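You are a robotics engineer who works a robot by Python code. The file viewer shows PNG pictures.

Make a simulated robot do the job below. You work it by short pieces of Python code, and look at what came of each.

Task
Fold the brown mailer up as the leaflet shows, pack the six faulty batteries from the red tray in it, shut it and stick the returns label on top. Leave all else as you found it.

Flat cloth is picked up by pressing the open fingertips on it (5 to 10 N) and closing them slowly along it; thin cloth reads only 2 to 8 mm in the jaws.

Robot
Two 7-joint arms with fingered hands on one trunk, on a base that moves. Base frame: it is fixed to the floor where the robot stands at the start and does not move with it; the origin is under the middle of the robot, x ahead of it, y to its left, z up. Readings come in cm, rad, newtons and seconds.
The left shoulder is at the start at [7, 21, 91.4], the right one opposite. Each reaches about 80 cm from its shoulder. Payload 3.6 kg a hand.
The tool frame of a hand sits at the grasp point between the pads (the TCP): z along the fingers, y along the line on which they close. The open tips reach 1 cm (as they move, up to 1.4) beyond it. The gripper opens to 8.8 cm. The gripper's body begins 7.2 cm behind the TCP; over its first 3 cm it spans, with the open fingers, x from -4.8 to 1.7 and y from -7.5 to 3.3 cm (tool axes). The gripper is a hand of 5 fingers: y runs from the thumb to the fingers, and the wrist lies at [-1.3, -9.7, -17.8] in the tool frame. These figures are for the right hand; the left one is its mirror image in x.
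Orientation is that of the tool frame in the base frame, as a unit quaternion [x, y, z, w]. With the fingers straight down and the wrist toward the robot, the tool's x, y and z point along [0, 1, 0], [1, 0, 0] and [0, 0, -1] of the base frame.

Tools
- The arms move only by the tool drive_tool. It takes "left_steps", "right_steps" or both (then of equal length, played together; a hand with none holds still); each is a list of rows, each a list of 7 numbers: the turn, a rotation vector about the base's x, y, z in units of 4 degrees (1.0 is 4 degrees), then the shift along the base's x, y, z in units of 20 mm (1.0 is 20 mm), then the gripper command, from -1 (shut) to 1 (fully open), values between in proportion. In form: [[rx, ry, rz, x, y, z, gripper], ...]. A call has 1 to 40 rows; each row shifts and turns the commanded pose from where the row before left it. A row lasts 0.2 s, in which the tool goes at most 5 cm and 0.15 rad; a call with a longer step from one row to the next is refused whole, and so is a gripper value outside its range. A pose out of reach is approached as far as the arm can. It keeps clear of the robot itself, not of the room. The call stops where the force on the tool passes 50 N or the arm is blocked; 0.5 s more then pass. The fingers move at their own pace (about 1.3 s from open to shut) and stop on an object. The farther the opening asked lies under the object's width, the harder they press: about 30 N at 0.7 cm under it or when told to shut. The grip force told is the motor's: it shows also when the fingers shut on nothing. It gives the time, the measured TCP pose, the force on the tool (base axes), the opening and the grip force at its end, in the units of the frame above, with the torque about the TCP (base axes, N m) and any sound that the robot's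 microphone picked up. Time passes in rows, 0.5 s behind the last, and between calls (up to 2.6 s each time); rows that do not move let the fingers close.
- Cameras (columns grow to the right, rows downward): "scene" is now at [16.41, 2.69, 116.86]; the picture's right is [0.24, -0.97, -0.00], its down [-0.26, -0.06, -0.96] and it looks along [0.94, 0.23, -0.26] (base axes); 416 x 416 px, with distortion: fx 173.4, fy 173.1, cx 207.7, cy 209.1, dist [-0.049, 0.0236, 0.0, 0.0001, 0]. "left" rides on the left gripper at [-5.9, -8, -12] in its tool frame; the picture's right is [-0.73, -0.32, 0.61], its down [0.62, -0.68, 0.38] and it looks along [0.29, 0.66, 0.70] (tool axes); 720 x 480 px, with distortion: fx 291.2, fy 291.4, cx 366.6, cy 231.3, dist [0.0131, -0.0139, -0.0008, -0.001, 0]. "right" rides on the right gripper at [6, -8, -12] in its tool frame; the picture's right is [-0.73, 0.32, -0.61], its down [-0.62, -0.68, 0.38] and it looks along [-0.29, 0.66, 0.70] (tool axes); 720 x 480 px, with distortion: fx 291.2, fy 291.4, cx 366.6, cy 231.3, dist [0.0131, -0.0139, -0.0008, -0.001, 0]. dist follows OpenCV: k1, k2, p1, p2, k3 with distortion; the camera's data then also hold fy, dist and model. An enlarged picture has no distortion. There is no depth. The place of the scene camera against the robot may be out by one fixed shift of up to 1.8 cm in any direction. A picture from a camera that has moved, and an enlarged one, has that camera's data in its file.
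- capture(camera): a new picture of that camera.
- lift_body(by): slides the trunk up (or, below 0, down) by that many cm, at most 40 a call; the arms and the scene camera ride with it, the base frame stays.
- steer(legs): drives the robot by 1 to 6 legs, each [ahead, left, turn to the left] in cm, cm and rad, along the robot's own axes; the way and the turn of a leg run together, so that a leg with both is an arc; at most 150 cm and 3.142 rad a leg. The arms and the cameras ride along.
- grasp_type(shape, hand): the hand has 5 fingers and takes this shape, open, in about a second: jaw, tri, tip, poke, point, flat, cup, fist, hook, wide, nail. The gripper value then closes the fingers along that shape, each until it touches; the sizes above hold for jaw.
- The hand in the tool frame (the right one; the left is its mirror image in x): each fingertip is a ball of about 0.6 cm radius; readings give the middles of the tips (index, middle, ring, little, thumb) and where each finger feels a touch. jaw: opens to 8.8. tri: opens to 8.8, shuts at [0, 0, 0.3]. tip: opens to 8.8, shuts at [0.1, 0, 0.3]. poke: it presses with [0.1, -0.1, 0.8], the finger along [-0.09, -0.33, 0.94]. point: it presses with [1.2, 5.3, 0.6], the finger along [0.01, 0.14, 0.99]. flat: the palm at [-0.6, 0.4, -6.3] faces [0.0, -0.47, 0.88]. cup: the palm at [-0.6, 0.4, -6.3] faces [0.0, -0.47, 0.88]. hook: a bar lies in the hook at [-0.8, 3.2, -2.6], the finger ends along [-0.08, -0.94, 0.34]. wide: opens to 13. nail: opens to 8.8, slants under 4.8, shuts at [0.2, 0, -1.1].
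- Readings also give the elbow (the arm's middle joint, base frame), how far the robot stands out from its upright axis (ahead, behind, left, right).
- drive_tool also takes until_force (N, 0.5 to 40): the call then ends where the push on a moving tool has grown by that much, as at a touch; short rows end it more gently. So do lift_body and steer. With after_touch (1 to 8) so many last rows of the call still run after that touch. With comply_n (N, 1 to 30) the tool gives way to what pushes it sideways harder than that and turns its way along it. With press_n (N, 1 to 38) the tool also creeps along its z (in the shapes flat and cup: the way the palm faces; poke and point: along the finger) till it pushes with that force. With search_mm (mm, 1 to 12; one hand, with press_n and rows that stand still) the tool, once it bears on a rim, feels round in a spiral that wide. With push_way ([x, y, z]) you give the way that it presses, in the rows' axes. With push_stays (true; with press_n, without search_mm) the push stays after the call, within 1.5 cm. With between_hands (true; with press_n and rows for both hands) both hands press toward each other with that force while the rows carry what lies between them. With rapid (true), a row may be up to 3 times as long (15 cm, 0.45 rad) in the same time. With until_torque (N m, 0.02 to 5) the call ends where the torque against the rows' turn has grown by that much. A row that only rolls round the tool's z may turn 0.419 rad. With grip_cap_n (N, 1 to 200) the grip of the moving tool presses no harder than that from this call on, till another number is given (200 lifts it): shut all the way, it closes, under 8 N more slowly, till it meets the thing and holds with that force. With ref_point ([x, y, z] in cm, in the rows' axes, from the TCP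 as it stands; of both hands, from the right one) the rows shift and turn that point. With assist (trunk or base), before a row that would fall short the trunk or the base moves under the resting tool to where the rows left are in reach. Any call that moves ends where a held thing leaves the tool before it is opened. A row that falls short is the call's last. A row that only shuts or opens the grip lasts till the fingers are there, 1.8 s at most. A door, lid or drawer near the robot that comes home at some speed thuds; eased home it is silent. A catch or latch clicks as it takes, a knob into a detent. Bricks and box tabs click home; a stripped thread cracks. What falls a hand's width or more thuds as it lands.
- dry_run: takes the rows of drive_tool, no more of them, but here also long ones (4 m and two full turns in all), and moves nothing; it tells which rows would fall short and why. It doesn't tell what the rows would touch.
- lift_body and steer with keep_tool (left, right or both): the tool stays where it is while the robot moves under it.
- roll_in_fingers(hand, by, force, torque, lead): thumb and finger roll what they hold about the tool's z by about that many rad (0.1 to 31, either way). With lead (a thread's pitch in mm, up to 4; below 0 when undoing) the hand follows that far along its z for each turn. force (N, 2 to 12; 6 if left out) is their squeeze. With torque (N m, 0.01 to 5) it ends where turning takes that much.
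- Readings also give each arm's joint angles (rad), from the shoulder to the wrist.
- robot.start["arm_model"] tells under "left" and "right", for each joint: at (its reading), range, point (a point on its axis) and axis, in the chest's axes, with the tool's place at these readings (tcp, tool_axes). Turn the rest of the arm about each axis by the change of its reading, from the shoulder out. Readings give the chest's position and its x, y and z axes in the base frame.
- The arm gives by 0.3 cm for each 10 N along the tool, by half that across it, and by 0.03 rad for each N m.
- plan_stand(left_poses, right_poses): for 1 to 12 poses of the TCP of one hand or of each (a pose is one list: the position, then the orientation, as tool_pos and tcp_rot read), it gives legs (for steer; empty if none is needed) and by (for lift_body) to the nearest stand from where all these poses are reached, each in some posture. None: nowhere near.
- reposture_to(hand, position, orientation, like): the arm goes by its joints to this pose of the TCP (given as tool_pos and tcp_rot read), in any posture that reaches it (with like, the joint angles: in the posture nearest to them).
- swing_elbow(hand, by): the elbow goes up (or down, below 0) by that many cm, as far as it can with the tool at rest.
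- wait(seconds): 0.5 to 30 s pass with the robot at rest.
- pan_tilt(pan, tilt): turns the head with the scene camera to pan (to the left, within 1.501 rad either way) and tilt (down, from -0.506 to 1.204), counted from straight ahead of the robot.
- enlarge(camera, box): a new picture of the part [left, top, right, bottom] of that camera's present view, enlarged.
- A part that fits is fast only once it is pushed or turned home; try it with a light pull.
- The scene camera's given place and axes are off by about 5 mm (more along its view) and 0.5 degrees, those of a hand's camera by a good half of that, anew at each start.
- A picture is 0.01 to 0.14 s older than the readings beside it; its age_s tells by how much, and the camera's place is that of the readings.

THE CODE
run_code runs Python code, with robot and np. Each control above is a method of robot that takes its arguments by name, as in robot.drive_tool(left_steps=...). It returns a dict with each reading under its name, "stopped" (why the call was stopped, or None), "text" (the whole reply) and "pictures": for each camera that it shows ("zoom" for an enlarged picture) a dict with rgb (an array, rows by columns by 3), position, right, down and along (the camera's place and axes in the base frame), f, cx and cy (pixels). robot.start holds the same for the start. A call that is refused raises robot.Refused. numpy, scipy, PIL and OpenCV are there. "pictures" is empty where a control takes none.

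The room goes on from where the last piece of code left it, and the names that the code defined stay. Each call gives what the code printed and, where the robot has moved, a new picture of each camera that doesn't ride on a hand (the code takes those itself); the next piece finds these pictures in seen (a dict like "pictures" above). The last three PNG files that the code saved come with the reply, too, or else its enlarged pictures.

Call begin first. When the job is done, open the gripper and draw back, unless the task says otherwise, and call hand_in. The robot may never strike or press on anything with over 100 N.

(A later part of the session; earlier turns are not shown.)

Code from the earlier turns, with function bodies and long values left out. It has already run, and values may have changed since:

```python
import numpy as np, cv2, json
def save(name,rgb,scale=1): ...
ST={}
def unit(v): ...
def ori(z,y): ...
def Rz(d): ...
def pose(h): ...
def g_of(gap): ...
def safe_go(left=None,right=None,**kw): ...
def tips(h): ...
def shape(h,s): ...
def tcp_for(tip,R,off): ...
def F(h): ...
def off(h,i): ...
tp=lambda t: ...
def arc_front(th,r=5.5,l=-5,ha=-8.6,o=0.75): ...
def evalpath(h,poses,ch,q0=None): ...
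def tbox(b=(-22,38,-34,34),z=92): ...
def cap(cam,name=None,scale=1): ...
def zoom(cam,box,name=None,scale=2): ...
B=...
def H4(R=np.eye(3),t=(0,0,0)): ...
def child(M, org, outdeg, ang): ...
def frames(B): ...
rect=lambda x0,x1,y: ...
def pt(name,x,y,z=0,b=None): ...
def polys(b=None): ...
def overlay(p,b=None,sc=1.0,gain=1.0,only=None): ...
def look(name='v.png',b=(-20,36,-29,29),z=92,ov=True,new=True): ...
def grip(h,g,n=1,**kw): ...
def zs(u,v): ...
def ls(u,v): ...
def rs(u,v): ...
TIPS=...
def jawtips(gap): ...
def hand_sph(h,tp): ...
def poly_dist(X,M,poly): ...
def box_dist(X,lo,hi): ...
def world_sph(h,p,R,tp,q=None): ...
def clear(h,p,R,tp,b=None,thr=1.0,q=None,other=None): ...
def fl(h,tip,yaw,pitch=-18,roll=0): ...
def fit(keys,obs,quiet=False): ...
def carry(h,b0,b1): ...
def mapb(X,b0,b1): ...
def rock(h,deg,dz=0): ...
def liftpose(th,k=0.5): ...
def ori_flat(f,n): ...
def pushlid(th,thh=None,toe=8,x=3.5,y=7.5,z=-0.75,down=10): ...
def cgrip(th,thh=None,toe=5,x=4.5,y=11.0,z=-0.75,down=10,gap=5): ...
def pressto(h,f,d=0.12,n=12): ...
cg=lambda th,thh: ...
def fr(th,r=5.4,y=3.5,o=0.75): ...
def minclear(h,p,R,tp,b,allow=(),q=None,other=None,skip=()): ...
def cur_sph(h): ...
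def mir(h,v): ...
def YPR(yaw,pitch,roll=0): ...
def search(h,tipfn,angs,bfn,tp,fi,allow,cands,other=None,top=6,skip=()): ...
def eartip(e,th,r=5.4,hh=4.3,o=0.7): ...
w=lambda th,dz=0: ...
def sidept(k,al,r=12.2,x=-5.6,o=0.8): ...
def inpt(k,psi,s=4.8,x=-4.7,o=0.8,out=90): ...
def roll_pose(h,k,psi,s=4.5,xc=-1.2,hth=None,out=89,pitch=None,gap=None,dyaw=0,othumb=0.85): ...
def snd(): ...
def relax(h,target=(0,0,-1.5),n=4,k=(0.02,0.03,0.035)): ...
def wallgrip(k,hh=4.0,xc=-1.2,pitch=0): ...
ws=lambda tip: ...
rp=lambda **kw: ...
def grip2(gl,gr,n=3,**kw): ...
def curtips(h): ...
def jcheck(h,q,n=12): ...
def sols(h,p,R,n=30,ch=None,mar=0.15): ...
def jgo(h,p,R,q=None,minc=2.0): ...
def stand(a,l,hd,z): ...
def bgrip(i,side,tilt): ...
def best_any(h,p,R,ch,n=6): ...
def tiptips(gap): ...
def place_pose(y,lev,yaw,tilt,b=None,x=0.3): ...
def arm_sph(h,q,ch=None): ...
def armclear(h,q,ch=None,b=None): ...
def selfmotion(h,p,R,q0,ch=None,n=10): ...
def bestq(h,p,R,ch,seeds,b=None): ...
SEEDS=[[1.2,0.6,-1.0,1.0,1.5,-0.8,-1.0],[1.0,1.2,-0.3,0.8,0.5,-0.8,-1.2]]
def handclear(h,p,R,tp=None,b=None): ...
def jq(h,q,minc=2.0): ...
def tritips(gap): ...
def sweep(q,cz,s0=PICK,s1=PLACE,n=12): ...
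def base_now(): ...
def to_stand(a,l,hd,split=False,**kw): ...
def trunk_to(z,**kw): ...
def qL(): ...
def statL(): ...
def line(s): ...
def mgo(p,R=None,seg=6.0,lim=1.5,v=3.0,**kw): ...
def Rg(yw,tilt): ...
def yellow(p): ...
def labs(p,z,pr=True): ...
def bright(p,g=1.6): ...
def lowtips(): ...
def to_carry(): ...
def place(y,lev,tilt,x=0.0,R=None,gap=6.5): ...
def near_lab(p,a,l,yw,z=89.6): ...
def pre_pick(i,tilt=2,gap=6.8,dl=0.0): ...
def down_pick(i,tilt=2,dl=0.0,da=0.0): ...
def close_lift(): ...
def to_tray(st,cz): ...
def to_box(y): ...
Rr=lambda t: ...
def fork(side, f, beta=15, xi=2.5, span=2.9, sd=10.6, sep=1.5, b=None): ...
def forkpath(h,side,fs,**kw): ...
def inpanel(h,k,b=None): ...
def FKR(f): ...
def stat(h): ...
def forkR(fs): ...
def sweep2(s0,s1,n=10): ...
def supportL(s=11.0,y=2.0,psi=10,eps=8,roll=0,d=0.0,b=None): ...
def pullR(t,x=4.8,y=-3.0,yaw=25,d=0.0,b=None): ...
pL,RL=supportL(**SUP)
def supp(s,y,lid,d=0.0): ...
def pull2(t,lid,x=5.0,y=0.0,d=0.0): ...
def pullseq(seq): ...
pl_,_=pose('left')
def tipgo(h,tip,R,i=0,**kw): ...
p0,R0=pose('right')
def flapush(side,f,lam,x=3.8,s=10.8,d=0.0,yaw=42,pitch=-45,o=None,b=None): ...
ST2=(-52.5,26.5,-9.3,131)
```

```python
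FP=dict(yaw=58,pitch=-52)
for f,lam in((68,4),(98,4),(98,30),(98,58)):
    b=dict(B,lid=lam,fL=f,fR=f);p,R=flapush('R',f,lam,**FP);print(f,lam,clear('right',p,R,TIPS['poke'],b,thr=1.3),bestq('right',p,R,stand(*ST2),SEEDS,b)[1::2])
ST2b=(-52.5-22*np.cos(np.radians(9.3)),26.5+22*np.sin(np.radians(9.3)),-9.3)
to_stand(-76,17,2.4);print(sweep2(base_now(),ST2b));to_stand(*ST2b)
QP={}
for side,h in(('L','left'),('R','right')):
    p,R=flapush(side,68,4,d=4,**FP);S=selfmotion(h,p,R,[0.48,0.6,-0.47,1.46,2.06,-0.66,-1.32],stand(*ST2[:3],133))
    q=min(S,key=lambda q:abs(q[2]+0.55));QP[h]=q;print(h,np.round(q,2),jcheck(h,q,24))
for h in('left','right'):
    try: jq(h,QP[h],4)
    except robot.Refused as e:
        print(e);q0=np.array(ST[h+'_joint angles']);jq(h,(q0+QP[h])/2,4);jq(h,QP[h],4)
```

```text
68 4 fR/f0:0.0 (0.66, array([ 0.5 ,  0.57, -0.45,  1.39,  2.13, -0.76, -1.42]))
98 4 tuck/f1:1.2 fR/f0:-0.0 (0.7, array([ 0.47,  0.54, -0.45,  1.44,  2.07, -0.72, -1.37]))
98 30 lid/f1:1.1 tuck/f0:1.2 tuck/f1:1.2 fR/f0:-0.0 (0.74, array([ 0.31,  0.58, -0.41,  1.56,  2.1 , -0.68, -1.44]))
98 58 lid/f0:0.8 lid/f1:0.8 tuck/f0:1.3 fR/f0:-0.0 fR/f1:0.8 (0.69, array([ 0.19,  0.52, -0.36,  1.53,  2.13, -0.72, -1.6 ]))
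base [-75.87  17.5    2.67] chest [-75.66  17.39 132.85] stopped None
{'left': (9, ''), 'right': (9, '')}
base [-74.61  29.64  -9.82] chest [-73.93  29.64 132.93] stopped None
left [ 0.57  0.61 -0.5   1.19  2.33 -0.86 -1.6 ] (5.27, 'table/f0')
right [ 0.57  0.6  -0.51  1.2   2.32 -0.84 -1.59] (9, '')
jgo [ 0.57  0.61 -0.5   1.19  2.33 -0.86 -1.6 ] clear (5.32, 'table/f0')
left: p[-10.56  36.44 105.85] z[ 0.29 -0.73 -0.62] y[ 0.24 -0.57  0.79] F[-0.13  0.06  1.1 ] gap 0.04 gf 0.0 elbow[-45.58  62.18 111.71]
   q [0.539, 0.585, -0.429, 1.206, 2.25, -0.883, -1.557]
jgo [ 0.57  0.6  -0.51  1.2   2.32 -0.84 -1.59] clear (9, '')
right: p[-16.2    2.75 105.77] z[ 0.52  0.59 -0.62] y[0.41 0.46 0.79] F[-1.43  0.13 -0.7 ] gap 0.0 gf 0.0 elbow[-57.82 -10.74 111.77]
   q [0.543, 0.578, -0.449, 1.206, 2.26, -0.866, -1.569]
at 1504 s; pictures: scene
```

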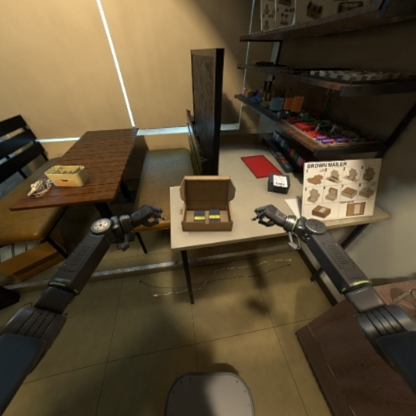

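```python
print(sweep2(base_now(),ST2[:3]))
to_stand(-56,27.1,-9.3);to_stand(*ST2[:3])
def both(f,lam,d=0.0,fr=None,**kw):
    return dict(left=flapush('L',f,lam,d=d,**FP,**kw),right=flapush('R',f if fr is None else fr,lam,d=d,**FP,**kw))
safe_go(**both(68,3.5,d=2.0),v=1);inpanel('left','fL');inpanel('right','fR')
look('v.png',b=(-10,18,-1,37),z=102)
```

```text
{'left': (3.43, 'fL/f0'), 'right': (3.5, 'fR/f0')}
base [-55.78  27.26  -9.08] chest [-55.12  27.1  133.03] stopped None
base [-52.47  26.23  -9.65] chest [-52.14  26.44 132.96] stopped None
  >> left joints allow a turn about the tool's z of: [1.047, -0.698] | right joints allow a turn about the tool's z of: [0.698, -1.571]
left: p[ 10.3   31.94 106.12] z[ 0.3  -0.73 -0.62] y[ 0.24 -0.57  0.79] F[0.18 0.38 1.1 ] gap 0.04 gf 0.1 elbow[-24.67  59.37 111.39]
right: p[  5.24   1.96 106.05] z[ 0.52  0.59 -0.62] y[0.41 0.46 0.79] F[-0.47 -0.48 -0.8 ] gap 0.0 gf 0.1 elbow[-36.59 -13.38 111.23]
  in fL index [  3.59 -10.58  -3.18] middle [  5.65 -12.95  -6.14] thumb [  6.28 -12.81  -4.91] []
  in fR index [ 4.39 10.39 -3.1 ] middle [ 6.36 12.88 -5.75] thumb [ 6.73 12.59 -4.44] []
at 1509 s; pictures: scene, v.png
```

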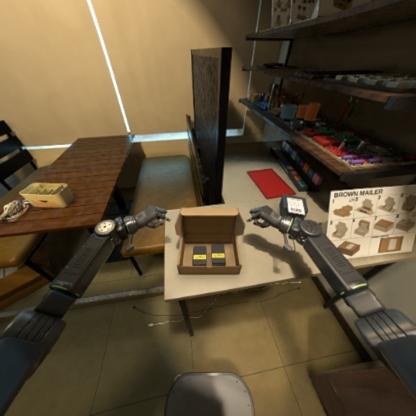

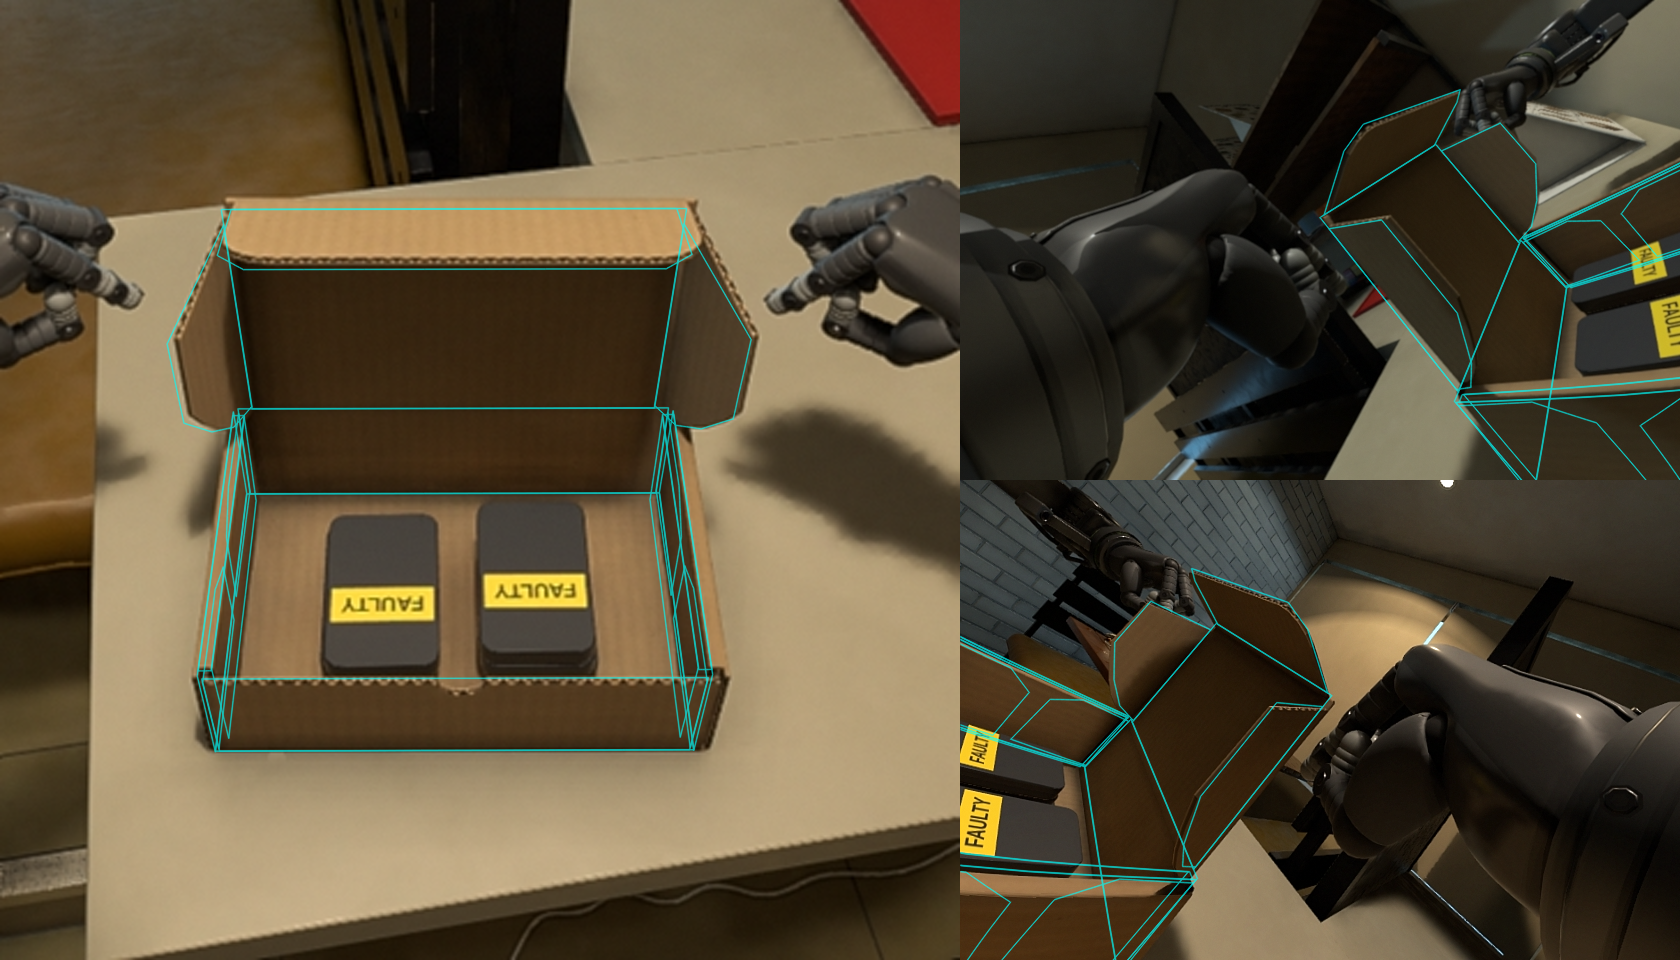

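```python
B['l']-=0.15
def both(f,lam,d=0.0,fr=None,**kw):
    oL=np.array(ST['left_fingertips'][0]);oR=np.array(ST['right_fingertips'][0])
    return dict(left=flapush('L',f,lam,d=d,o=oL,**FP,**kw),right=flapush('R',f if fr is None else fr,lam,d=d,o=oR,**FP,**kw))
def rep(f,lam):
    b=dict(B,fL=f,fR=f,lid=lam);Q=Rz(-B['yaw']);o=[]
    for h,k in(('left','fL'),('right','fR')):
        M=frames(b)[k];t=(tips(h)[0]-M[:3,3])@M[:3,:3];o.append(f'{h} tip {np.round(t,2)} F {np.round(Q.apply(F(h)),1)}')
    print(f,lam,*o);snd()
for f in(70,80,90,98):
    safe_go(**both(f,4),v=0.4,hold=2,quiet=True);rep(f,4)
B.update(fL=96,fR=96,lid=4)
look('v.png',b=(-10,18,-1,37),z=102)
```

```text
70 4 left tip [  3.86 -10.76  -0.93] F [-0.2  0.1 -0.1] right tip [ 3.31 10.88 -0.53] F [-0.  -1.3 -0.3]
80 4 left tip [  3.97 -10.89  -0.76] F [-0.   0.3 -0.2] right tip [ 3.97 10.95 -0.78] F [ 0.6 -1.3 -0.2]
90 4 left tip [  3.7  -10.88  -0.65] F [-0.6  0.7  0.2] right tip [ 3.93 11.05 -0.73] F [ 0.7 -2.4 -0.5]
98 4 left tip [  3.81 -10.85  -0.66] F [ 0.6  1.4 -0.4] right tip [ 3.66 10.76 -0.73] F [-0.3 -2.4  0.6]
at 1515 s; pictures: scene, v.png
```

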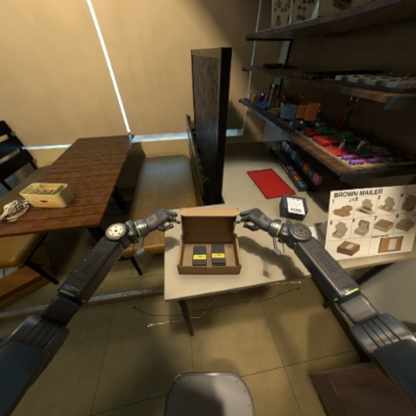

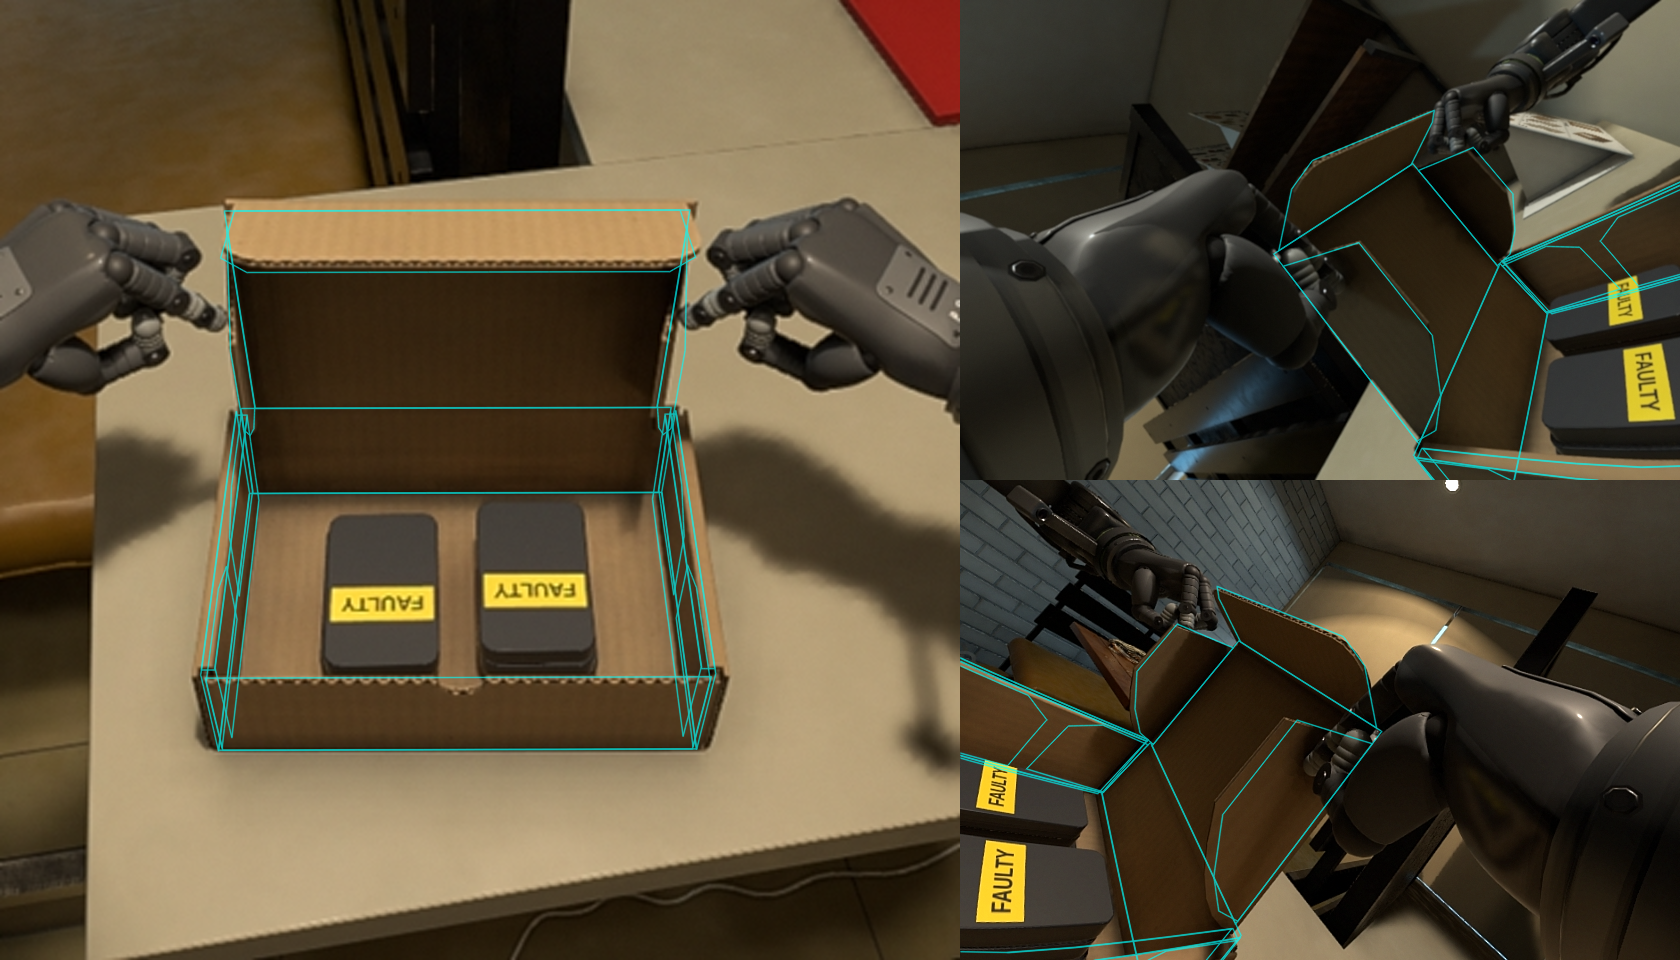

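```python
B['l']+=0.15
safe_go(**both(100,4,fr=99),v=0.3,hold=1,quiet=True);rep(100,4)
for lam in(10,16,22):
    safe_go(**both(100,lam,fr=99),v=0.35,hold=2,quiet=True);rep(100,lam)
B.update(fL=100,fR=100,lid=22)
look('v.png',b=(-10,18,-1,37),z=102)
```

```text
100 4 left tip [  3.92 -10.71  -0.89] F [0.3 1.3 0.5] right tip [ 3.67 10.91 -0.93] F [ 0.3 -1.9  0.1]
100 10 left tip [  3.6  -10.72  -1.05] F [0.2 0.7 0.4] right tip [ 3.84 10.46 -0.88] F [-0.1 -0.6  0.2]
100 16 left tip [  4.04 -10.63  -0.59] F [-0.4  1.5  0.3] right tip [ 3.73 10.94 -0.62] F [-0.  -0.7  0.2]
100 22 left tip [  3.54 -11.03  -0.86] F [-0.   0.   0.2] right tip [ 3.79 10.57 -0.87] F [-0.4  0.3 -0.4]
at 1521 s; pictures: scene, v.png
```

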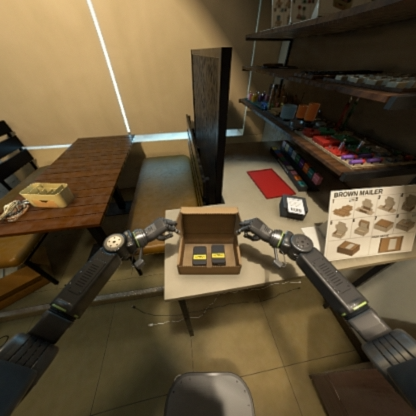

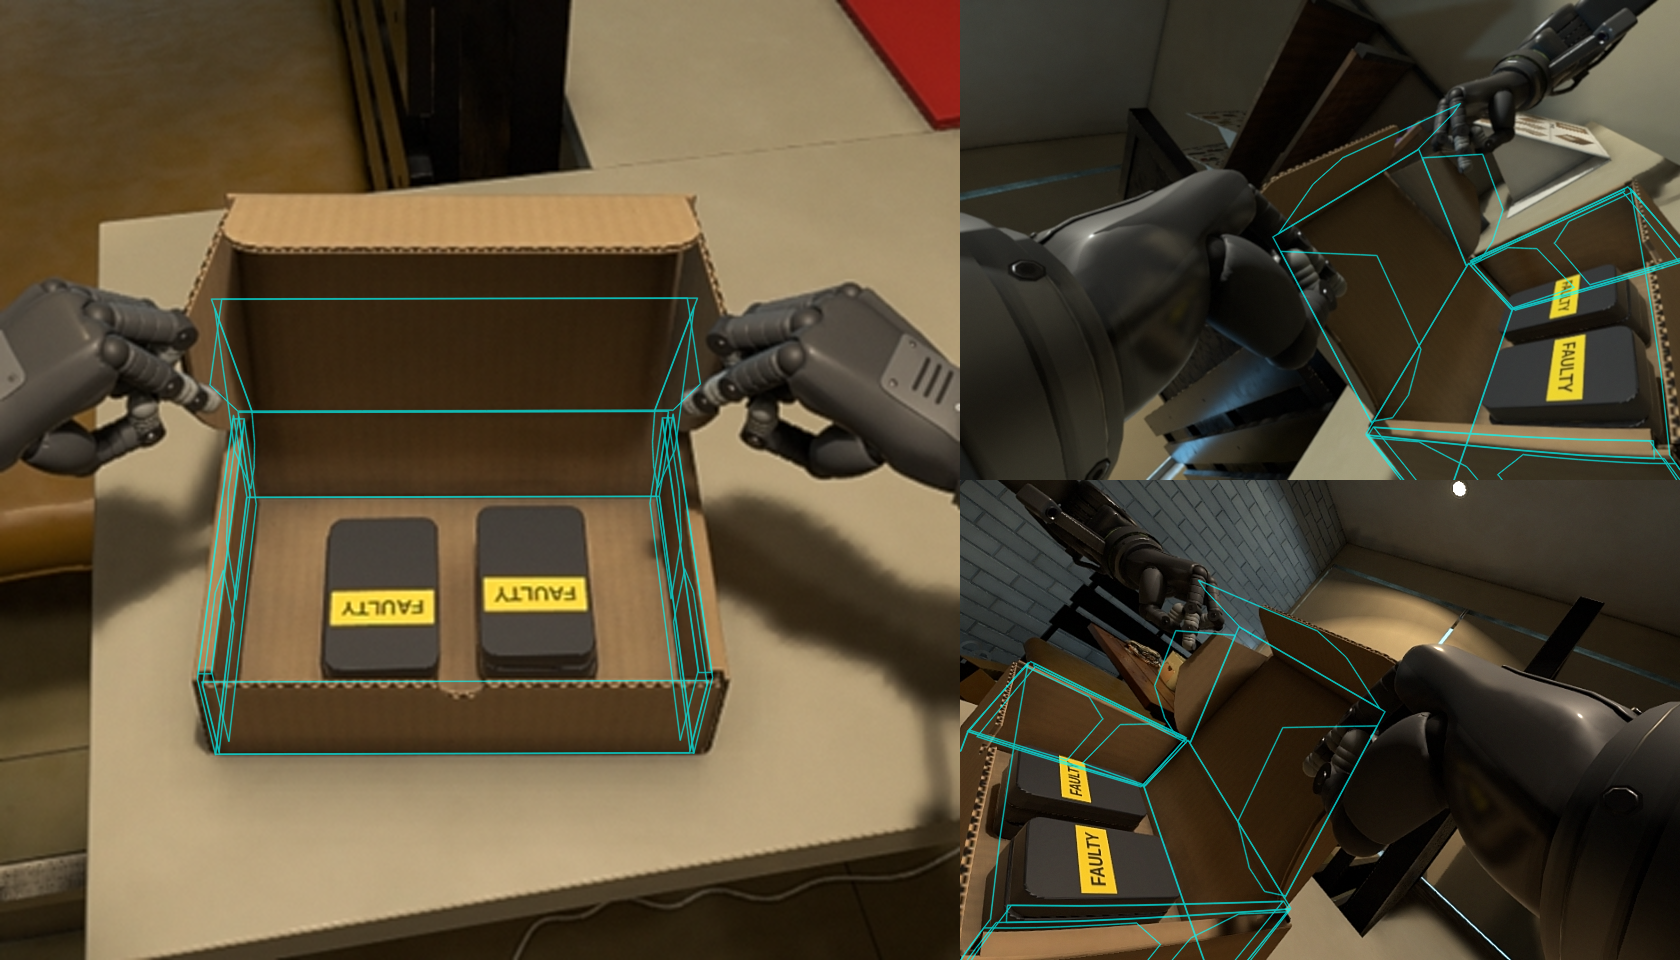

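```python
B.update(fL=72,fR=70,lid=2.5)
Q=Rz(B['yaw'])
safe_go(left=(pose('left')[0]+Q.apply([-2,7,1]),None),right=(pose('right')[0]+Q.apply([-2,-7,1]),None),v=1.2,quiet=True)
def corner(side,f,lam,out=0.0,back=0.0,si=12.6,yi=8.9,xt=3.9,st=10.9,tilt=30,b=None,G=None):
    b=dict(b or B,lid=lam);b['f'+side]=f;sg=1 if side=='R' else -1;h='right' if side=='R' else 'left'
    M=frames(b)['lid'];pi=pt('lid',si,-sg*yi,-0.8,b);pth=pt('f'+side,xt,sg*st,-0.78,b)
    y=unit(pi-pth);zz=sg*M[:3,1]*np.cos(np.radians(tilt))-M[:3,0]*np.sin(np.radians(tilt));zz=unit(zz-y*(zz@y))
    R=ori(zz,y);gap=np.linalg.norm(pi-pth)-1.2
    p=tcp_for(pth,R,mir(h,tritips(gap)[4]+[0,0,0.15]))-sg*M[:3,1]*out-M[:3,2]*back
    return p,R,gap
for tilt,si,yi in((20,12.6,8.9),(35,12.6,8.9),(45,12.0,9.2),(35,11.5,9.2)):
  print(tilt,si,yi)
  for lam in(3,30,57):
    b=dict(B,lid=lam,fL=98,fR=98);p,R,gap=corner('R',98,lam,tilt=tilt,si=si,yi=yi)
    print('  ',lam,round(gap,1),clear('right',p,R,tritips(gap),b,thr=1.2),[bestq('right',p,R,stand(a,26.5-(a+52.5)*0.164,-9.3,z),SEEDS+[[1.2,1.2,-1.6,1.3,0,1.2,0.8]],b)[1:3] for a,z in((-52.5,133),(-44,133),(-44,124))])
```

```text
20 12.6 8.9
   3 4.2 lid/f0:-0.2 lid/f1:0.4 tuck/f0:0.7 fR/f0:0.8 fR/f1:1.2 fR/thumb:0.2 [(0.56, (14.0, 'leaflet0')), (0.82, (13.8, 'leaflet1')), (0.75, (13.4, 'leaflet1'))]
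   30 4.2 lid/f0:-0.2 lid/f1:0.4 tuck/f0:0.7 fR/f0:0.8 fR/f1:1.2 fR/thumb:0.2 [(0.63, (14.0, 'table0')), (0.8, (14.0, 'table0')), (0.68, (14.0, 'table0'))]
   57 4.2 lid/f0:-0.2 lid/f1:0.4 tuck/f0:0.7 fR/f0:0.8 fR/f1:1.2 fR/thumb:0.2 [(0.41, (7.2, 'table0')), (0.55, (7.2, 'table0')), (0.7, (7.2, 'table0'))]
35 12.6 8.9
   3 4.2 lid/f0:-0.3 lid/f1:0.5 tuck/f0:0.5 fR/f0:0.9 fR/f1:1.1 fR/thumb:0.2 [(0.79, (14.3, 'tuck0')), (0.87, (14.3, 'tuck0')), (0.73, (14.3, 'tuck0'))]
   30 4.2 lid/f0:-0.3 lid/f1:0.5 tuck/f0:0.5 fR/f0:0.9 fR/f1:1.1 fR/thumb:0.2 [(0.97, (14.3, 'tuck0')), (0.7, (14.3, 'tuck0')), (0.5, (14.3, 'tuck0'))]
   57 4.2 lid/f0:-0.3 lid/f1:0.5 tuck/f0:0.5 fR/f0:0.9 fR/f1:1.1 fR/thumb:0.2 [(0.68, (7.9, 'table0')), (0.77, (7.9, 'table0')), (0.54, (7.9, 'table0'))]
45 12.0 9.2
   3 4.0 lid/f0:-0.2 lid/f1:0.4 tuck/f0:0.7 fR/f0:0.8 fR/f1:0.8 fR/thumb:0.2 [(0.87, (13.3, 'tuck0')), (0.76, (13.3, 'tuck0')), (0.64, (13.3, 'tuck0'))]
   30 4.0 lid/f0:-0.2 lid/f1:0.4 tuck/f0:0.7 fR/f0:0.8 fR/f1:0.8 fR/thumb:0.2 [(0.89, (13.3, 'tuck0')), (0.55, (13.3, 'tuck0')), (0.37, (13.3, 'tuck0'))]
   57 4.0 lid/f0:-0.2 lid/f1:0.4 tuck/f0:0.7 fR/f0:0.8 fR/f1:0.8 fR/thumb:0.2 [(0.93, (9.2, 'table0')), (0.7, (9.2, 'table0')), (0.41, (9.2, 'table0'))]
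35 11.5 9.2
   3 3.9 lid/f0:-0.1 lid/f1:0.3 fR/f0:0.9 fR/f1:0.8 fR/thumb:0.2 [(0.69, (14.0, 'tuck0')), (0.87, (14.0, 'tuck0')), (0.75, (14.0, 'tuck0'))]
   30 3.9 lid/f0:-0.1 lid/f1:0.3 fR/f0:0.9 fR/f1:0.8 fR/thumb:0.2 [(1.02, (14.0, 'tuck0')), (0.66, (14.0, 'tuck0')), (0.47, (14.0, 'tuck0'))]
   57 3.9 lid/f0:-0.1 lid/f1:0.3 fR/f0:0.9 fR/f1:0.8 fR/thumb:0.2 [(0.86, (9.3, 'table0')), (0.75, (9.3, 'table0')), (0.48, (9.3, 'table0'))]
at 1523 s; pictures: scene
```

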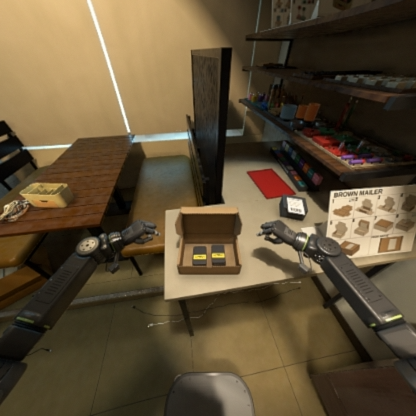

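```python
CK=dict(tilt=35,si=12.2,yi=9.1)
safe_go(left=(pose('left')[0]+Q.apply([2,3,1]),None),right=(pose('right')[0]+Q.apply([2,-3,1]),None),v=1.2,quiet=True)
shape('left','tri');shape('right','tri')
gap=corner('R',98,3,**CK)[2];print(gap);G=g_of(gap)
def cboth(lam,out=0.0,back=0.0,fl_=98,fr_=98): return dict(left=(*corner('L',fl_,lam,out,back,**CK)[:2],G),right=(*corner('R',fr_,lam,out,back,**CK)[:2],G))
safe_go(**cboth(2.5,out=8,back=0.5),v=1.5,hold=2,quiet=True)
safe_go(**cboth(2.5,out=4,back=0.5),v=1.0,hold=1);stat('left');stat('right')
def crep(lam,f=98):
    b=dict(B,fL=f,fR=f,lid=lam);Fm=frames(b);Qi=Rz(-B['yaw'])
    for h,k in(('left','fL'),('right','fR')):
        t=tips(h);M=Fm[k];th=(t[4]-M[:3,3])@M[:3,:3];M=Fm['lid'];ix=(t[:2]-M[:3,3])@M[:3,:3]
        print(f'  {lam} {h} thumb {np.round(th,2)} index {np.round(ix[0],2)} mid {np.round(ix[1],2)} F {np.round(Qi.apply(F(h)),1)}',[int(x is not None) for x in ST.get(h+'_touch',[])] if (h+'_touch') in ST['text'] else '')
    snd()
crep(2.5)
look('v.png',b=(-10,18,-1,37),z=102)
```

```text
4.055066714948108
  >> left joints allow a turn about the tool's z of: [0.524, -2.094] | right joints allow a turn about the tool's z of: [2.094, -0.524]
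left: p[ 11.46  30.78 107.05] z[-0.25 -0.75 -0.61] y[ 0.84 -0.48  0.25] F[-0.47 -0.48  0.  ] gap 4.04 gf 0.0 elbow[-19.27  59.97 117.28]
right: p[  6.85   2.76 107.05] z[ 0.01  0.79 -0.61] y[0.95 0.18 0.25] F[-0.44 -0.26 -0.2 ] gap 4.08 gf 0.1 elbow[-31.35 -15.88 117.93]
   left q [ 0.84  0.67 -0.83  1.15  2.11 -0.83 -0.37] margin 0.58 elbow [-19.27  59.97 117.28] arm (16.5, 'fL0') hand (1.66, 'lid/f0')
   right q [ 0.86  0.67 -0.89  1.16  2.14 -0.79 -0.37] margin 0.62 elbow [-31.35 -15.88 117.93] arm (13.1, 'leaflet0') hand (1.57, 'lid/f0')
  2.5 left thumb [  2.93 -10.9   -4.72] index [12.64 12.8  -0.94] mid [11.56 13.48 -1.56] F [-0.4 -0.6  0. ] 
  2.5 right thumb [ 3.05 10.85 -4.72] index [ 12.75 -12.7   -0.93] mid [ 11.54 -13.43  -1.49] F [-0.4 -0.3 -0.2]
at 1531 s; pictures: scene, v.png
```

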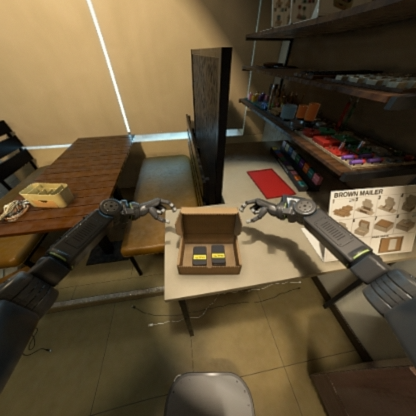

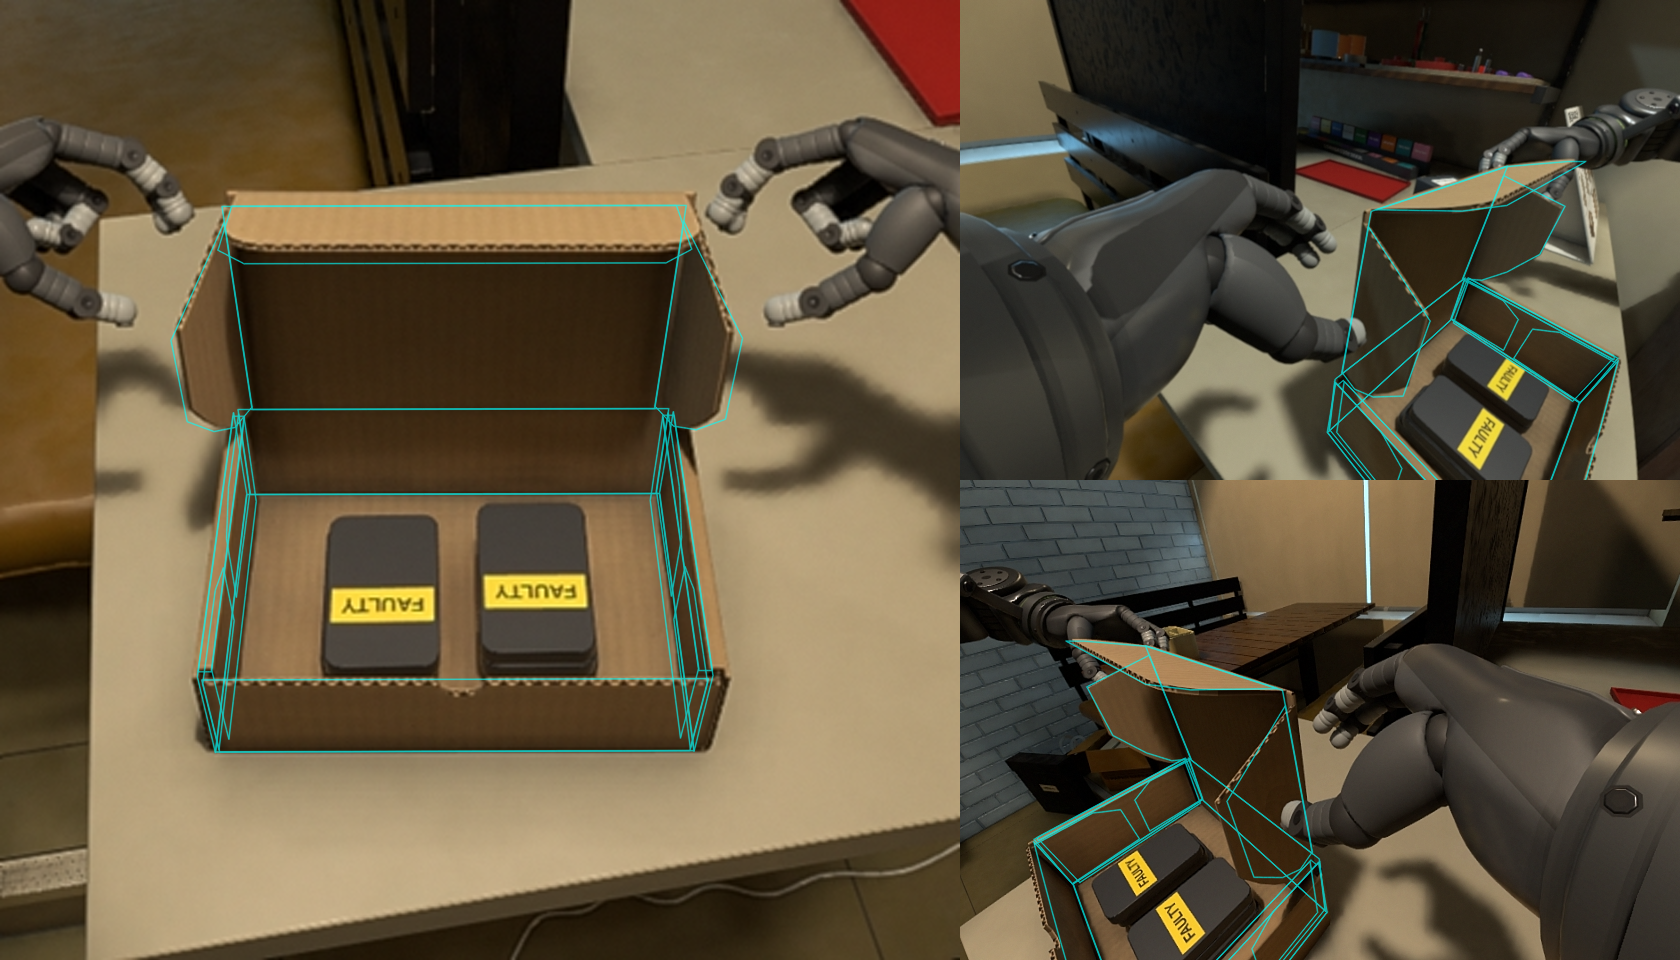

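```python
safe_go(**cboth(2.0,out=4,back=1.0),v=0.5,quiet=True)
for o in(2.0,1.0,0.0):
    safe_go(**cboth(2.0,out=o,back=1.0,fl_=98,fr_=96),v=0.4,hold=2,quiet=True);crep(2.0)
for lam in(6,13,20):
    safe_go(**cboth(lam,back=0.3,fl_=98,fr_=96),v=0.4,w=0.04,hold=2,quiet=True);crep(lam)
B.update(fL=96,fR=96,lid=19)
look('v.png',b=(-10,18,-1,37),z=102)
```

```text
2.0 left thumb [  2.67 -11.16  -2.64] index [12.93 10.77 -1.47] mid [11.85 11.46 -2.1 ] F [-0.2 -0.9 -0.2] 
  2.0 right thumb [ 2.67 10.93 -2.68] index [ 12.81 -10.6   -1.53] mid [ 11.6  -11.32  -2.11] F [0.1 0.2 0.1] 
  2.0 left thumb [  2.83 -10.82  -1.64] index [12.55  9.76 -1.46] mid [11.47 10.45 -2.09] F [-0.2  0.   0.3] [0, 0, 0, 0, 1]
  2.0 right thumb [ 2.87 10.84 -1.79] index [12.74 -9.69 -1.45] mid [ 11.53 -10.42  -2.03] F [ 0.3 -1.1  0.6] [0, 0, 0, 0, 1]
  2.0 left thumb [  2.99 -10.71  -0.88] index [12.57  8.87 -1.53] mid [11.49  9.56 -2.15] F [ 0.   1.1 -0. ] [0, 0, 0, 0, 1]
  2.0 right thumb [ 2.82 10.85 -1.  ] index [12.9 -8.9 -1.5] mid [11.69 -9.62 -2.09] F [-0.1 -1.1  0.3] [0, 0, 0, 0, 1]
  6 left thumb [  3.75 -10.99  -0.77] index [12.75  8.83 -0.8 ] mid [11.67  9.51 -1.43] F [ 0.1  1.3 -0.2] [0, 0, 0, 0, 1]
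  6 right thumb [ 3.71 10.8  -0.99] index [12.64 -8.79 -0.8 ] mid [11.43 -9.52 -1.38] F [ 0.4 -2.   0.3] [0, 0, 0, 0, 1]
  13 left thumb [  3.77 -10.8   -0.92] index [12.72  8.68 -0.71] mid [11.6   9.58 -1.3 ] F [0.8 0.8 1. ] [1, 0, 0, 0, 1]
  13 right thumb [ 3.85 10.84 -0.7 ] index [12.66 -8.44 -0.58] mid [11.49 -9.2  -1.27] F [ 0.2 -1.7  0.3] [1, 0, 0, 0, 1]
  20 left thumb [  3.76 -10.93  -0.71] index [12.59  8.56 -0.61] mid [11.56  9.34 -1.31] F [0.9 1.4 0.9] [1, 0, 0, 0, 1]
  20 right thumb [ 3.87 11.06 -0.88] index [12.85 -8.64 -0.73] mid [11.67 -9.35 -1.23] F [-0.8 -1.4  0.5] [1, 0, 0, 0, 1]
at 1541 s; pictures: scene, v.png
```

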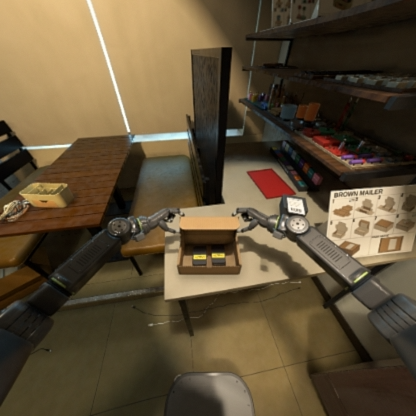

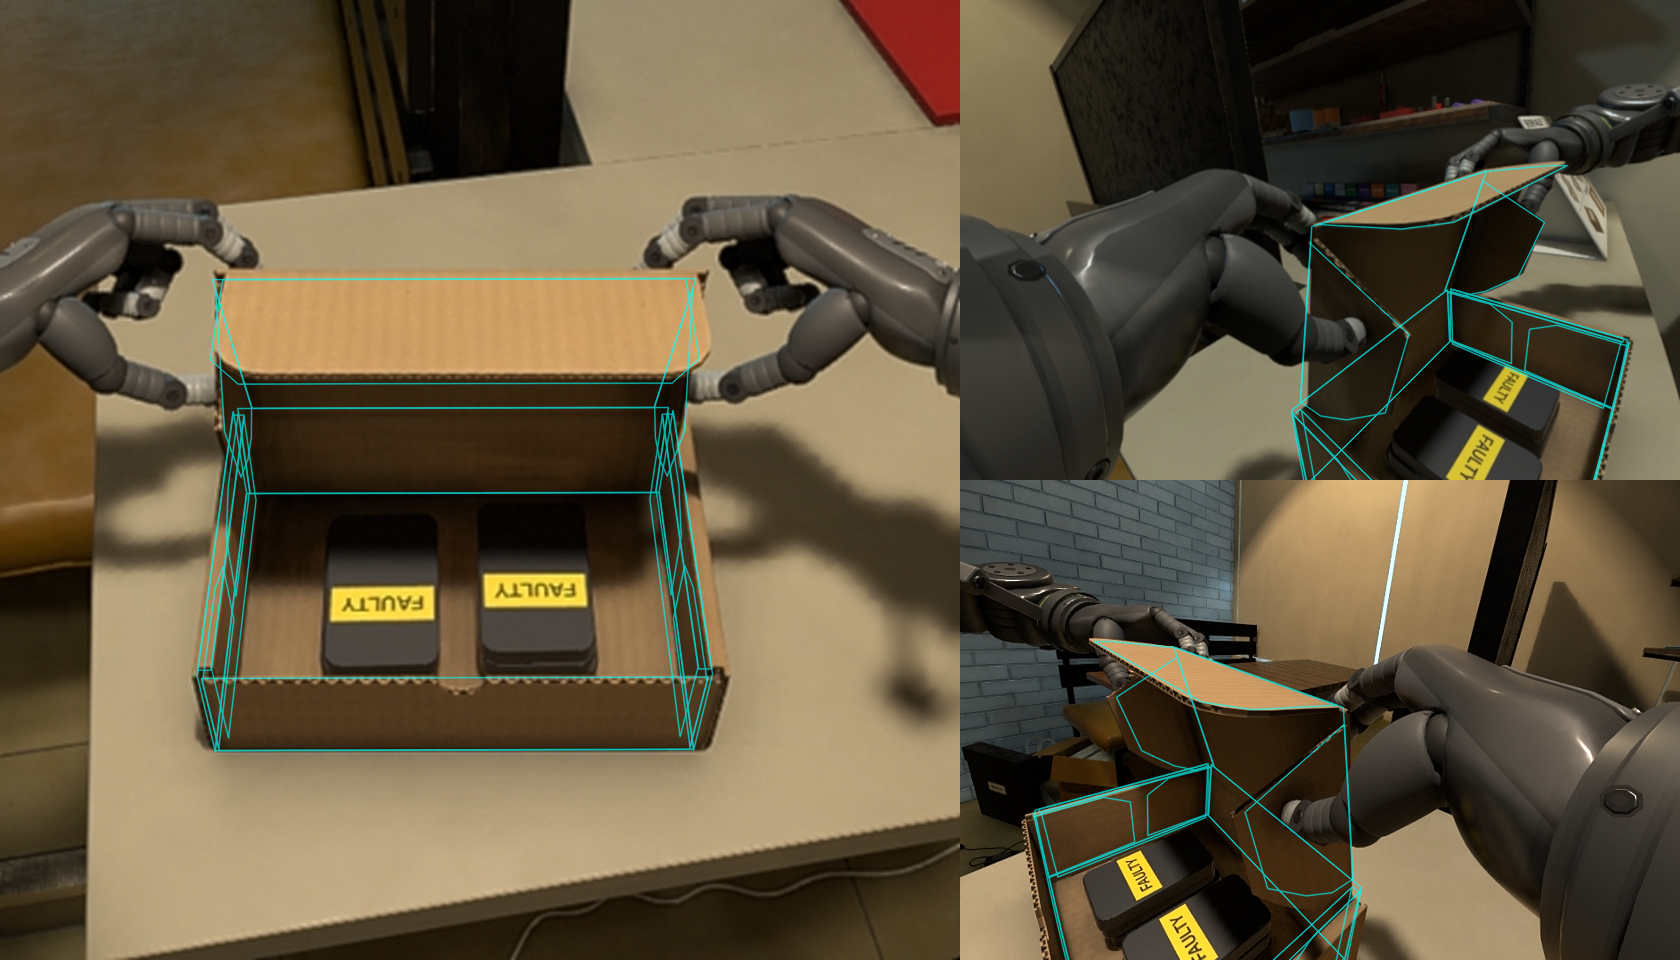

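```python
for lam in(21,28,35,42):
    safe_go(**cboth(lam,back=0.3,fl_=103,fr_=98),v=0.4,w=0.04,hold=2,quiet=True);crep(lam)
    if max(np.abs(F('left')).max(),np.abs(F('right')).max())>4.5: break
B.update(fL=97,fR=97,lid=lam-1)
look('v.png',b=(-10,18,-1,37),z=100)
```

```text
21 left thumb [  3.72 -10.75  -0.6 ] index [12.55  8.77 -0.81] mid [11.39  9.59 -1.45] F [1.  1.  1.1] [1, 0, 0, 0, 1]
  21 right thumb [ 3.74 10.89 -0.88] index [12.74 -8.87 -0.79] mid [11.56 -9.56 -1.4 ] F [-0.  -1.4  0.7] [0, 0, 0, 0, 1]
  28 left thumb [  3.81 -10.99  -0.48] index [12.82  8.74 -0.9 ] mid [11.71  9.52 -1.47] F [ 1.   1.6 -0.2] [1, 0, 0, 0, 1]
  28 right thumb [ 3.71 10.61 -0.76] index [12.67 -8.57 -0.78] mid [11.42 -9.34 -1.32] F [ 0.5 -2.2  1.7] [1, 0, 0, 0, 1]
  35 left thumb [  3.68 -11.11  -0.22] index [12.9   8.55 -1.02] mid [11.69  9.37 -1.48] F [0.5 1.8 1.2] [1, 0, 0, 0, 1]
  35 right thumb [ 3.57 10.76 -0.87] index [12.82 -8.75 -0.88] mid [11.56 -9.51 -1.43] F [ 0.6 -0.2  0.4] [1, 0, 0, 0, 1]
  42 left thumb [  3.95 -10.73  -0.66] index [12.71  8.6  -0.69] mid [11.59  9.53 -1.34] F [0.5 1.1 1.1] [1, 0, 0, 0, 1]
  42 right thumb [ 3.73 10.77 -0.56] index [12.69 -8.53 -0.73] mid [11.56 -9.19 -1.32] F [ 0.4 -1.8  1.2] [1, 0, 0, 0, 1]
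at 1547 s; pictures: scene, v.png
```

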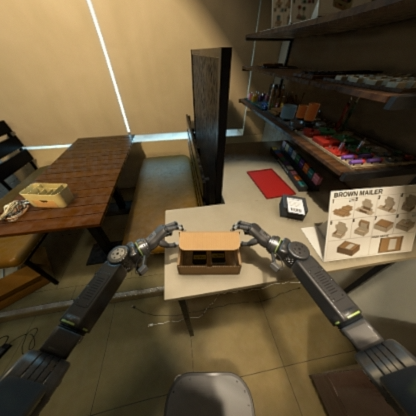

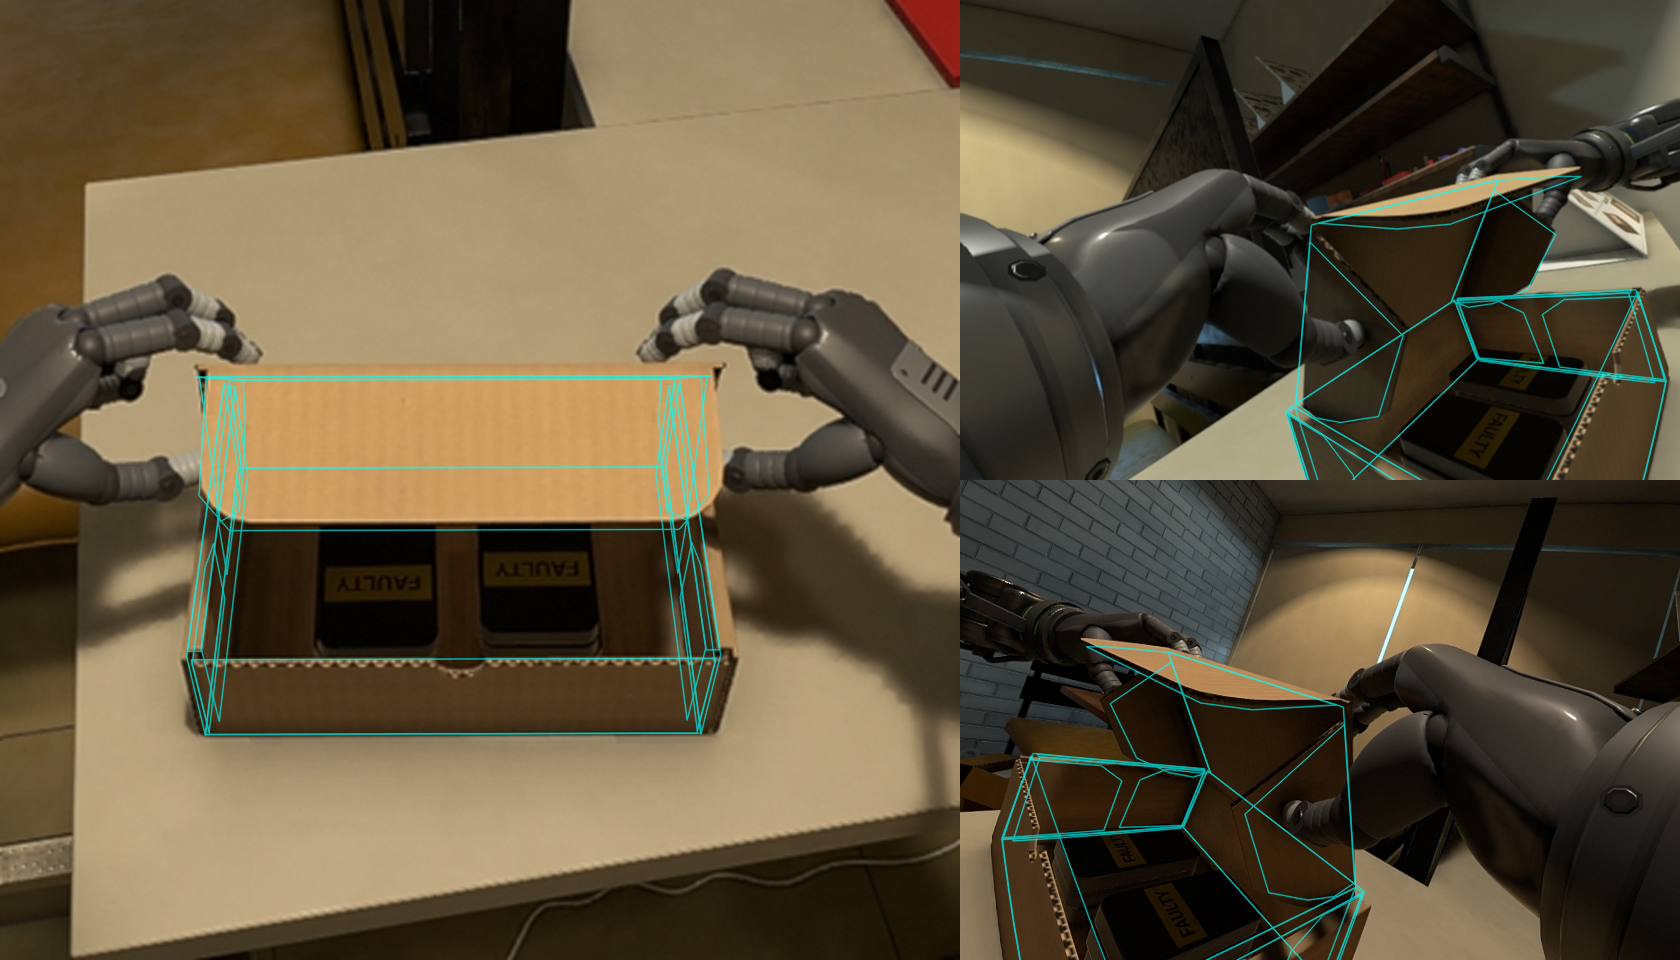

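```python
for lam in(49,56,63):
    safe_go(**cboth(lam,back=0.3,fl_=102,fr_=97),v=0.4,w=0.04,hold=2,quiet=True);crep(lam)
    if max(np.abs(F('left')).max(),np.abs(F('right')).max())>4.5: break
B.update(fL=97,fR=97,lid=lam-1)
look('v.png',b=(-10,18,-1,37),z=98)
save('h.png',np.hstack([bright(zoom('left',(300,180,700,470)),1.7)['rgb'],bright(zoom('right',(20,180,420,470)),1.7)['rgb']]))
```

```text
49 left thumb [  3.76 -10.84  -0.44] index [12.62  8.6  -0.8 ] mid [11.53  9.4  -1.44] F [0.1 1.6 1.3] [1, 0, 0, 0, 1]
  49 right thumb [ 3.55 10.85 -0.76] index [12.75 -8.68 -0.85] mid [11.62 -9.35 -1.45] F [ 0.2 -1.   0.9] [1, 0, 0, 0, 1]
  56 left thumb [  3.86 -10.85  -0.49] index [12.67  8.69 -0.79] mid [11.57  9.48 -1.43] F [-0.1  0.4  1. ] [1, 0, 0, 0, 1]
  56 right thumb [ 3.75 10.74 -1.07] index [12.57 -8.89 -0.58] mid [11.51 -9.6  -1.21] F [-0.2 -1.4  1.3] [1, 0, 0, 0, 1]
  63 left thumb [  3.91 -11.    -0.56] index [12.71  8.64 -0.76] mid [11.71  9.51 -1.37] F [-0.7  1.1  0.3] [1, 0, 0, 0, 1]
  63 right thumb [ 3.75 10.96 -0.82] index [12.69 -8.45 -0.75] mid [11.63 -9.26 -1.31] F [ 0.5 -2.2  1.3] [1, 0, 0, 0, 1]
at 1551 s; pictures: scene, v.png, h.png
```

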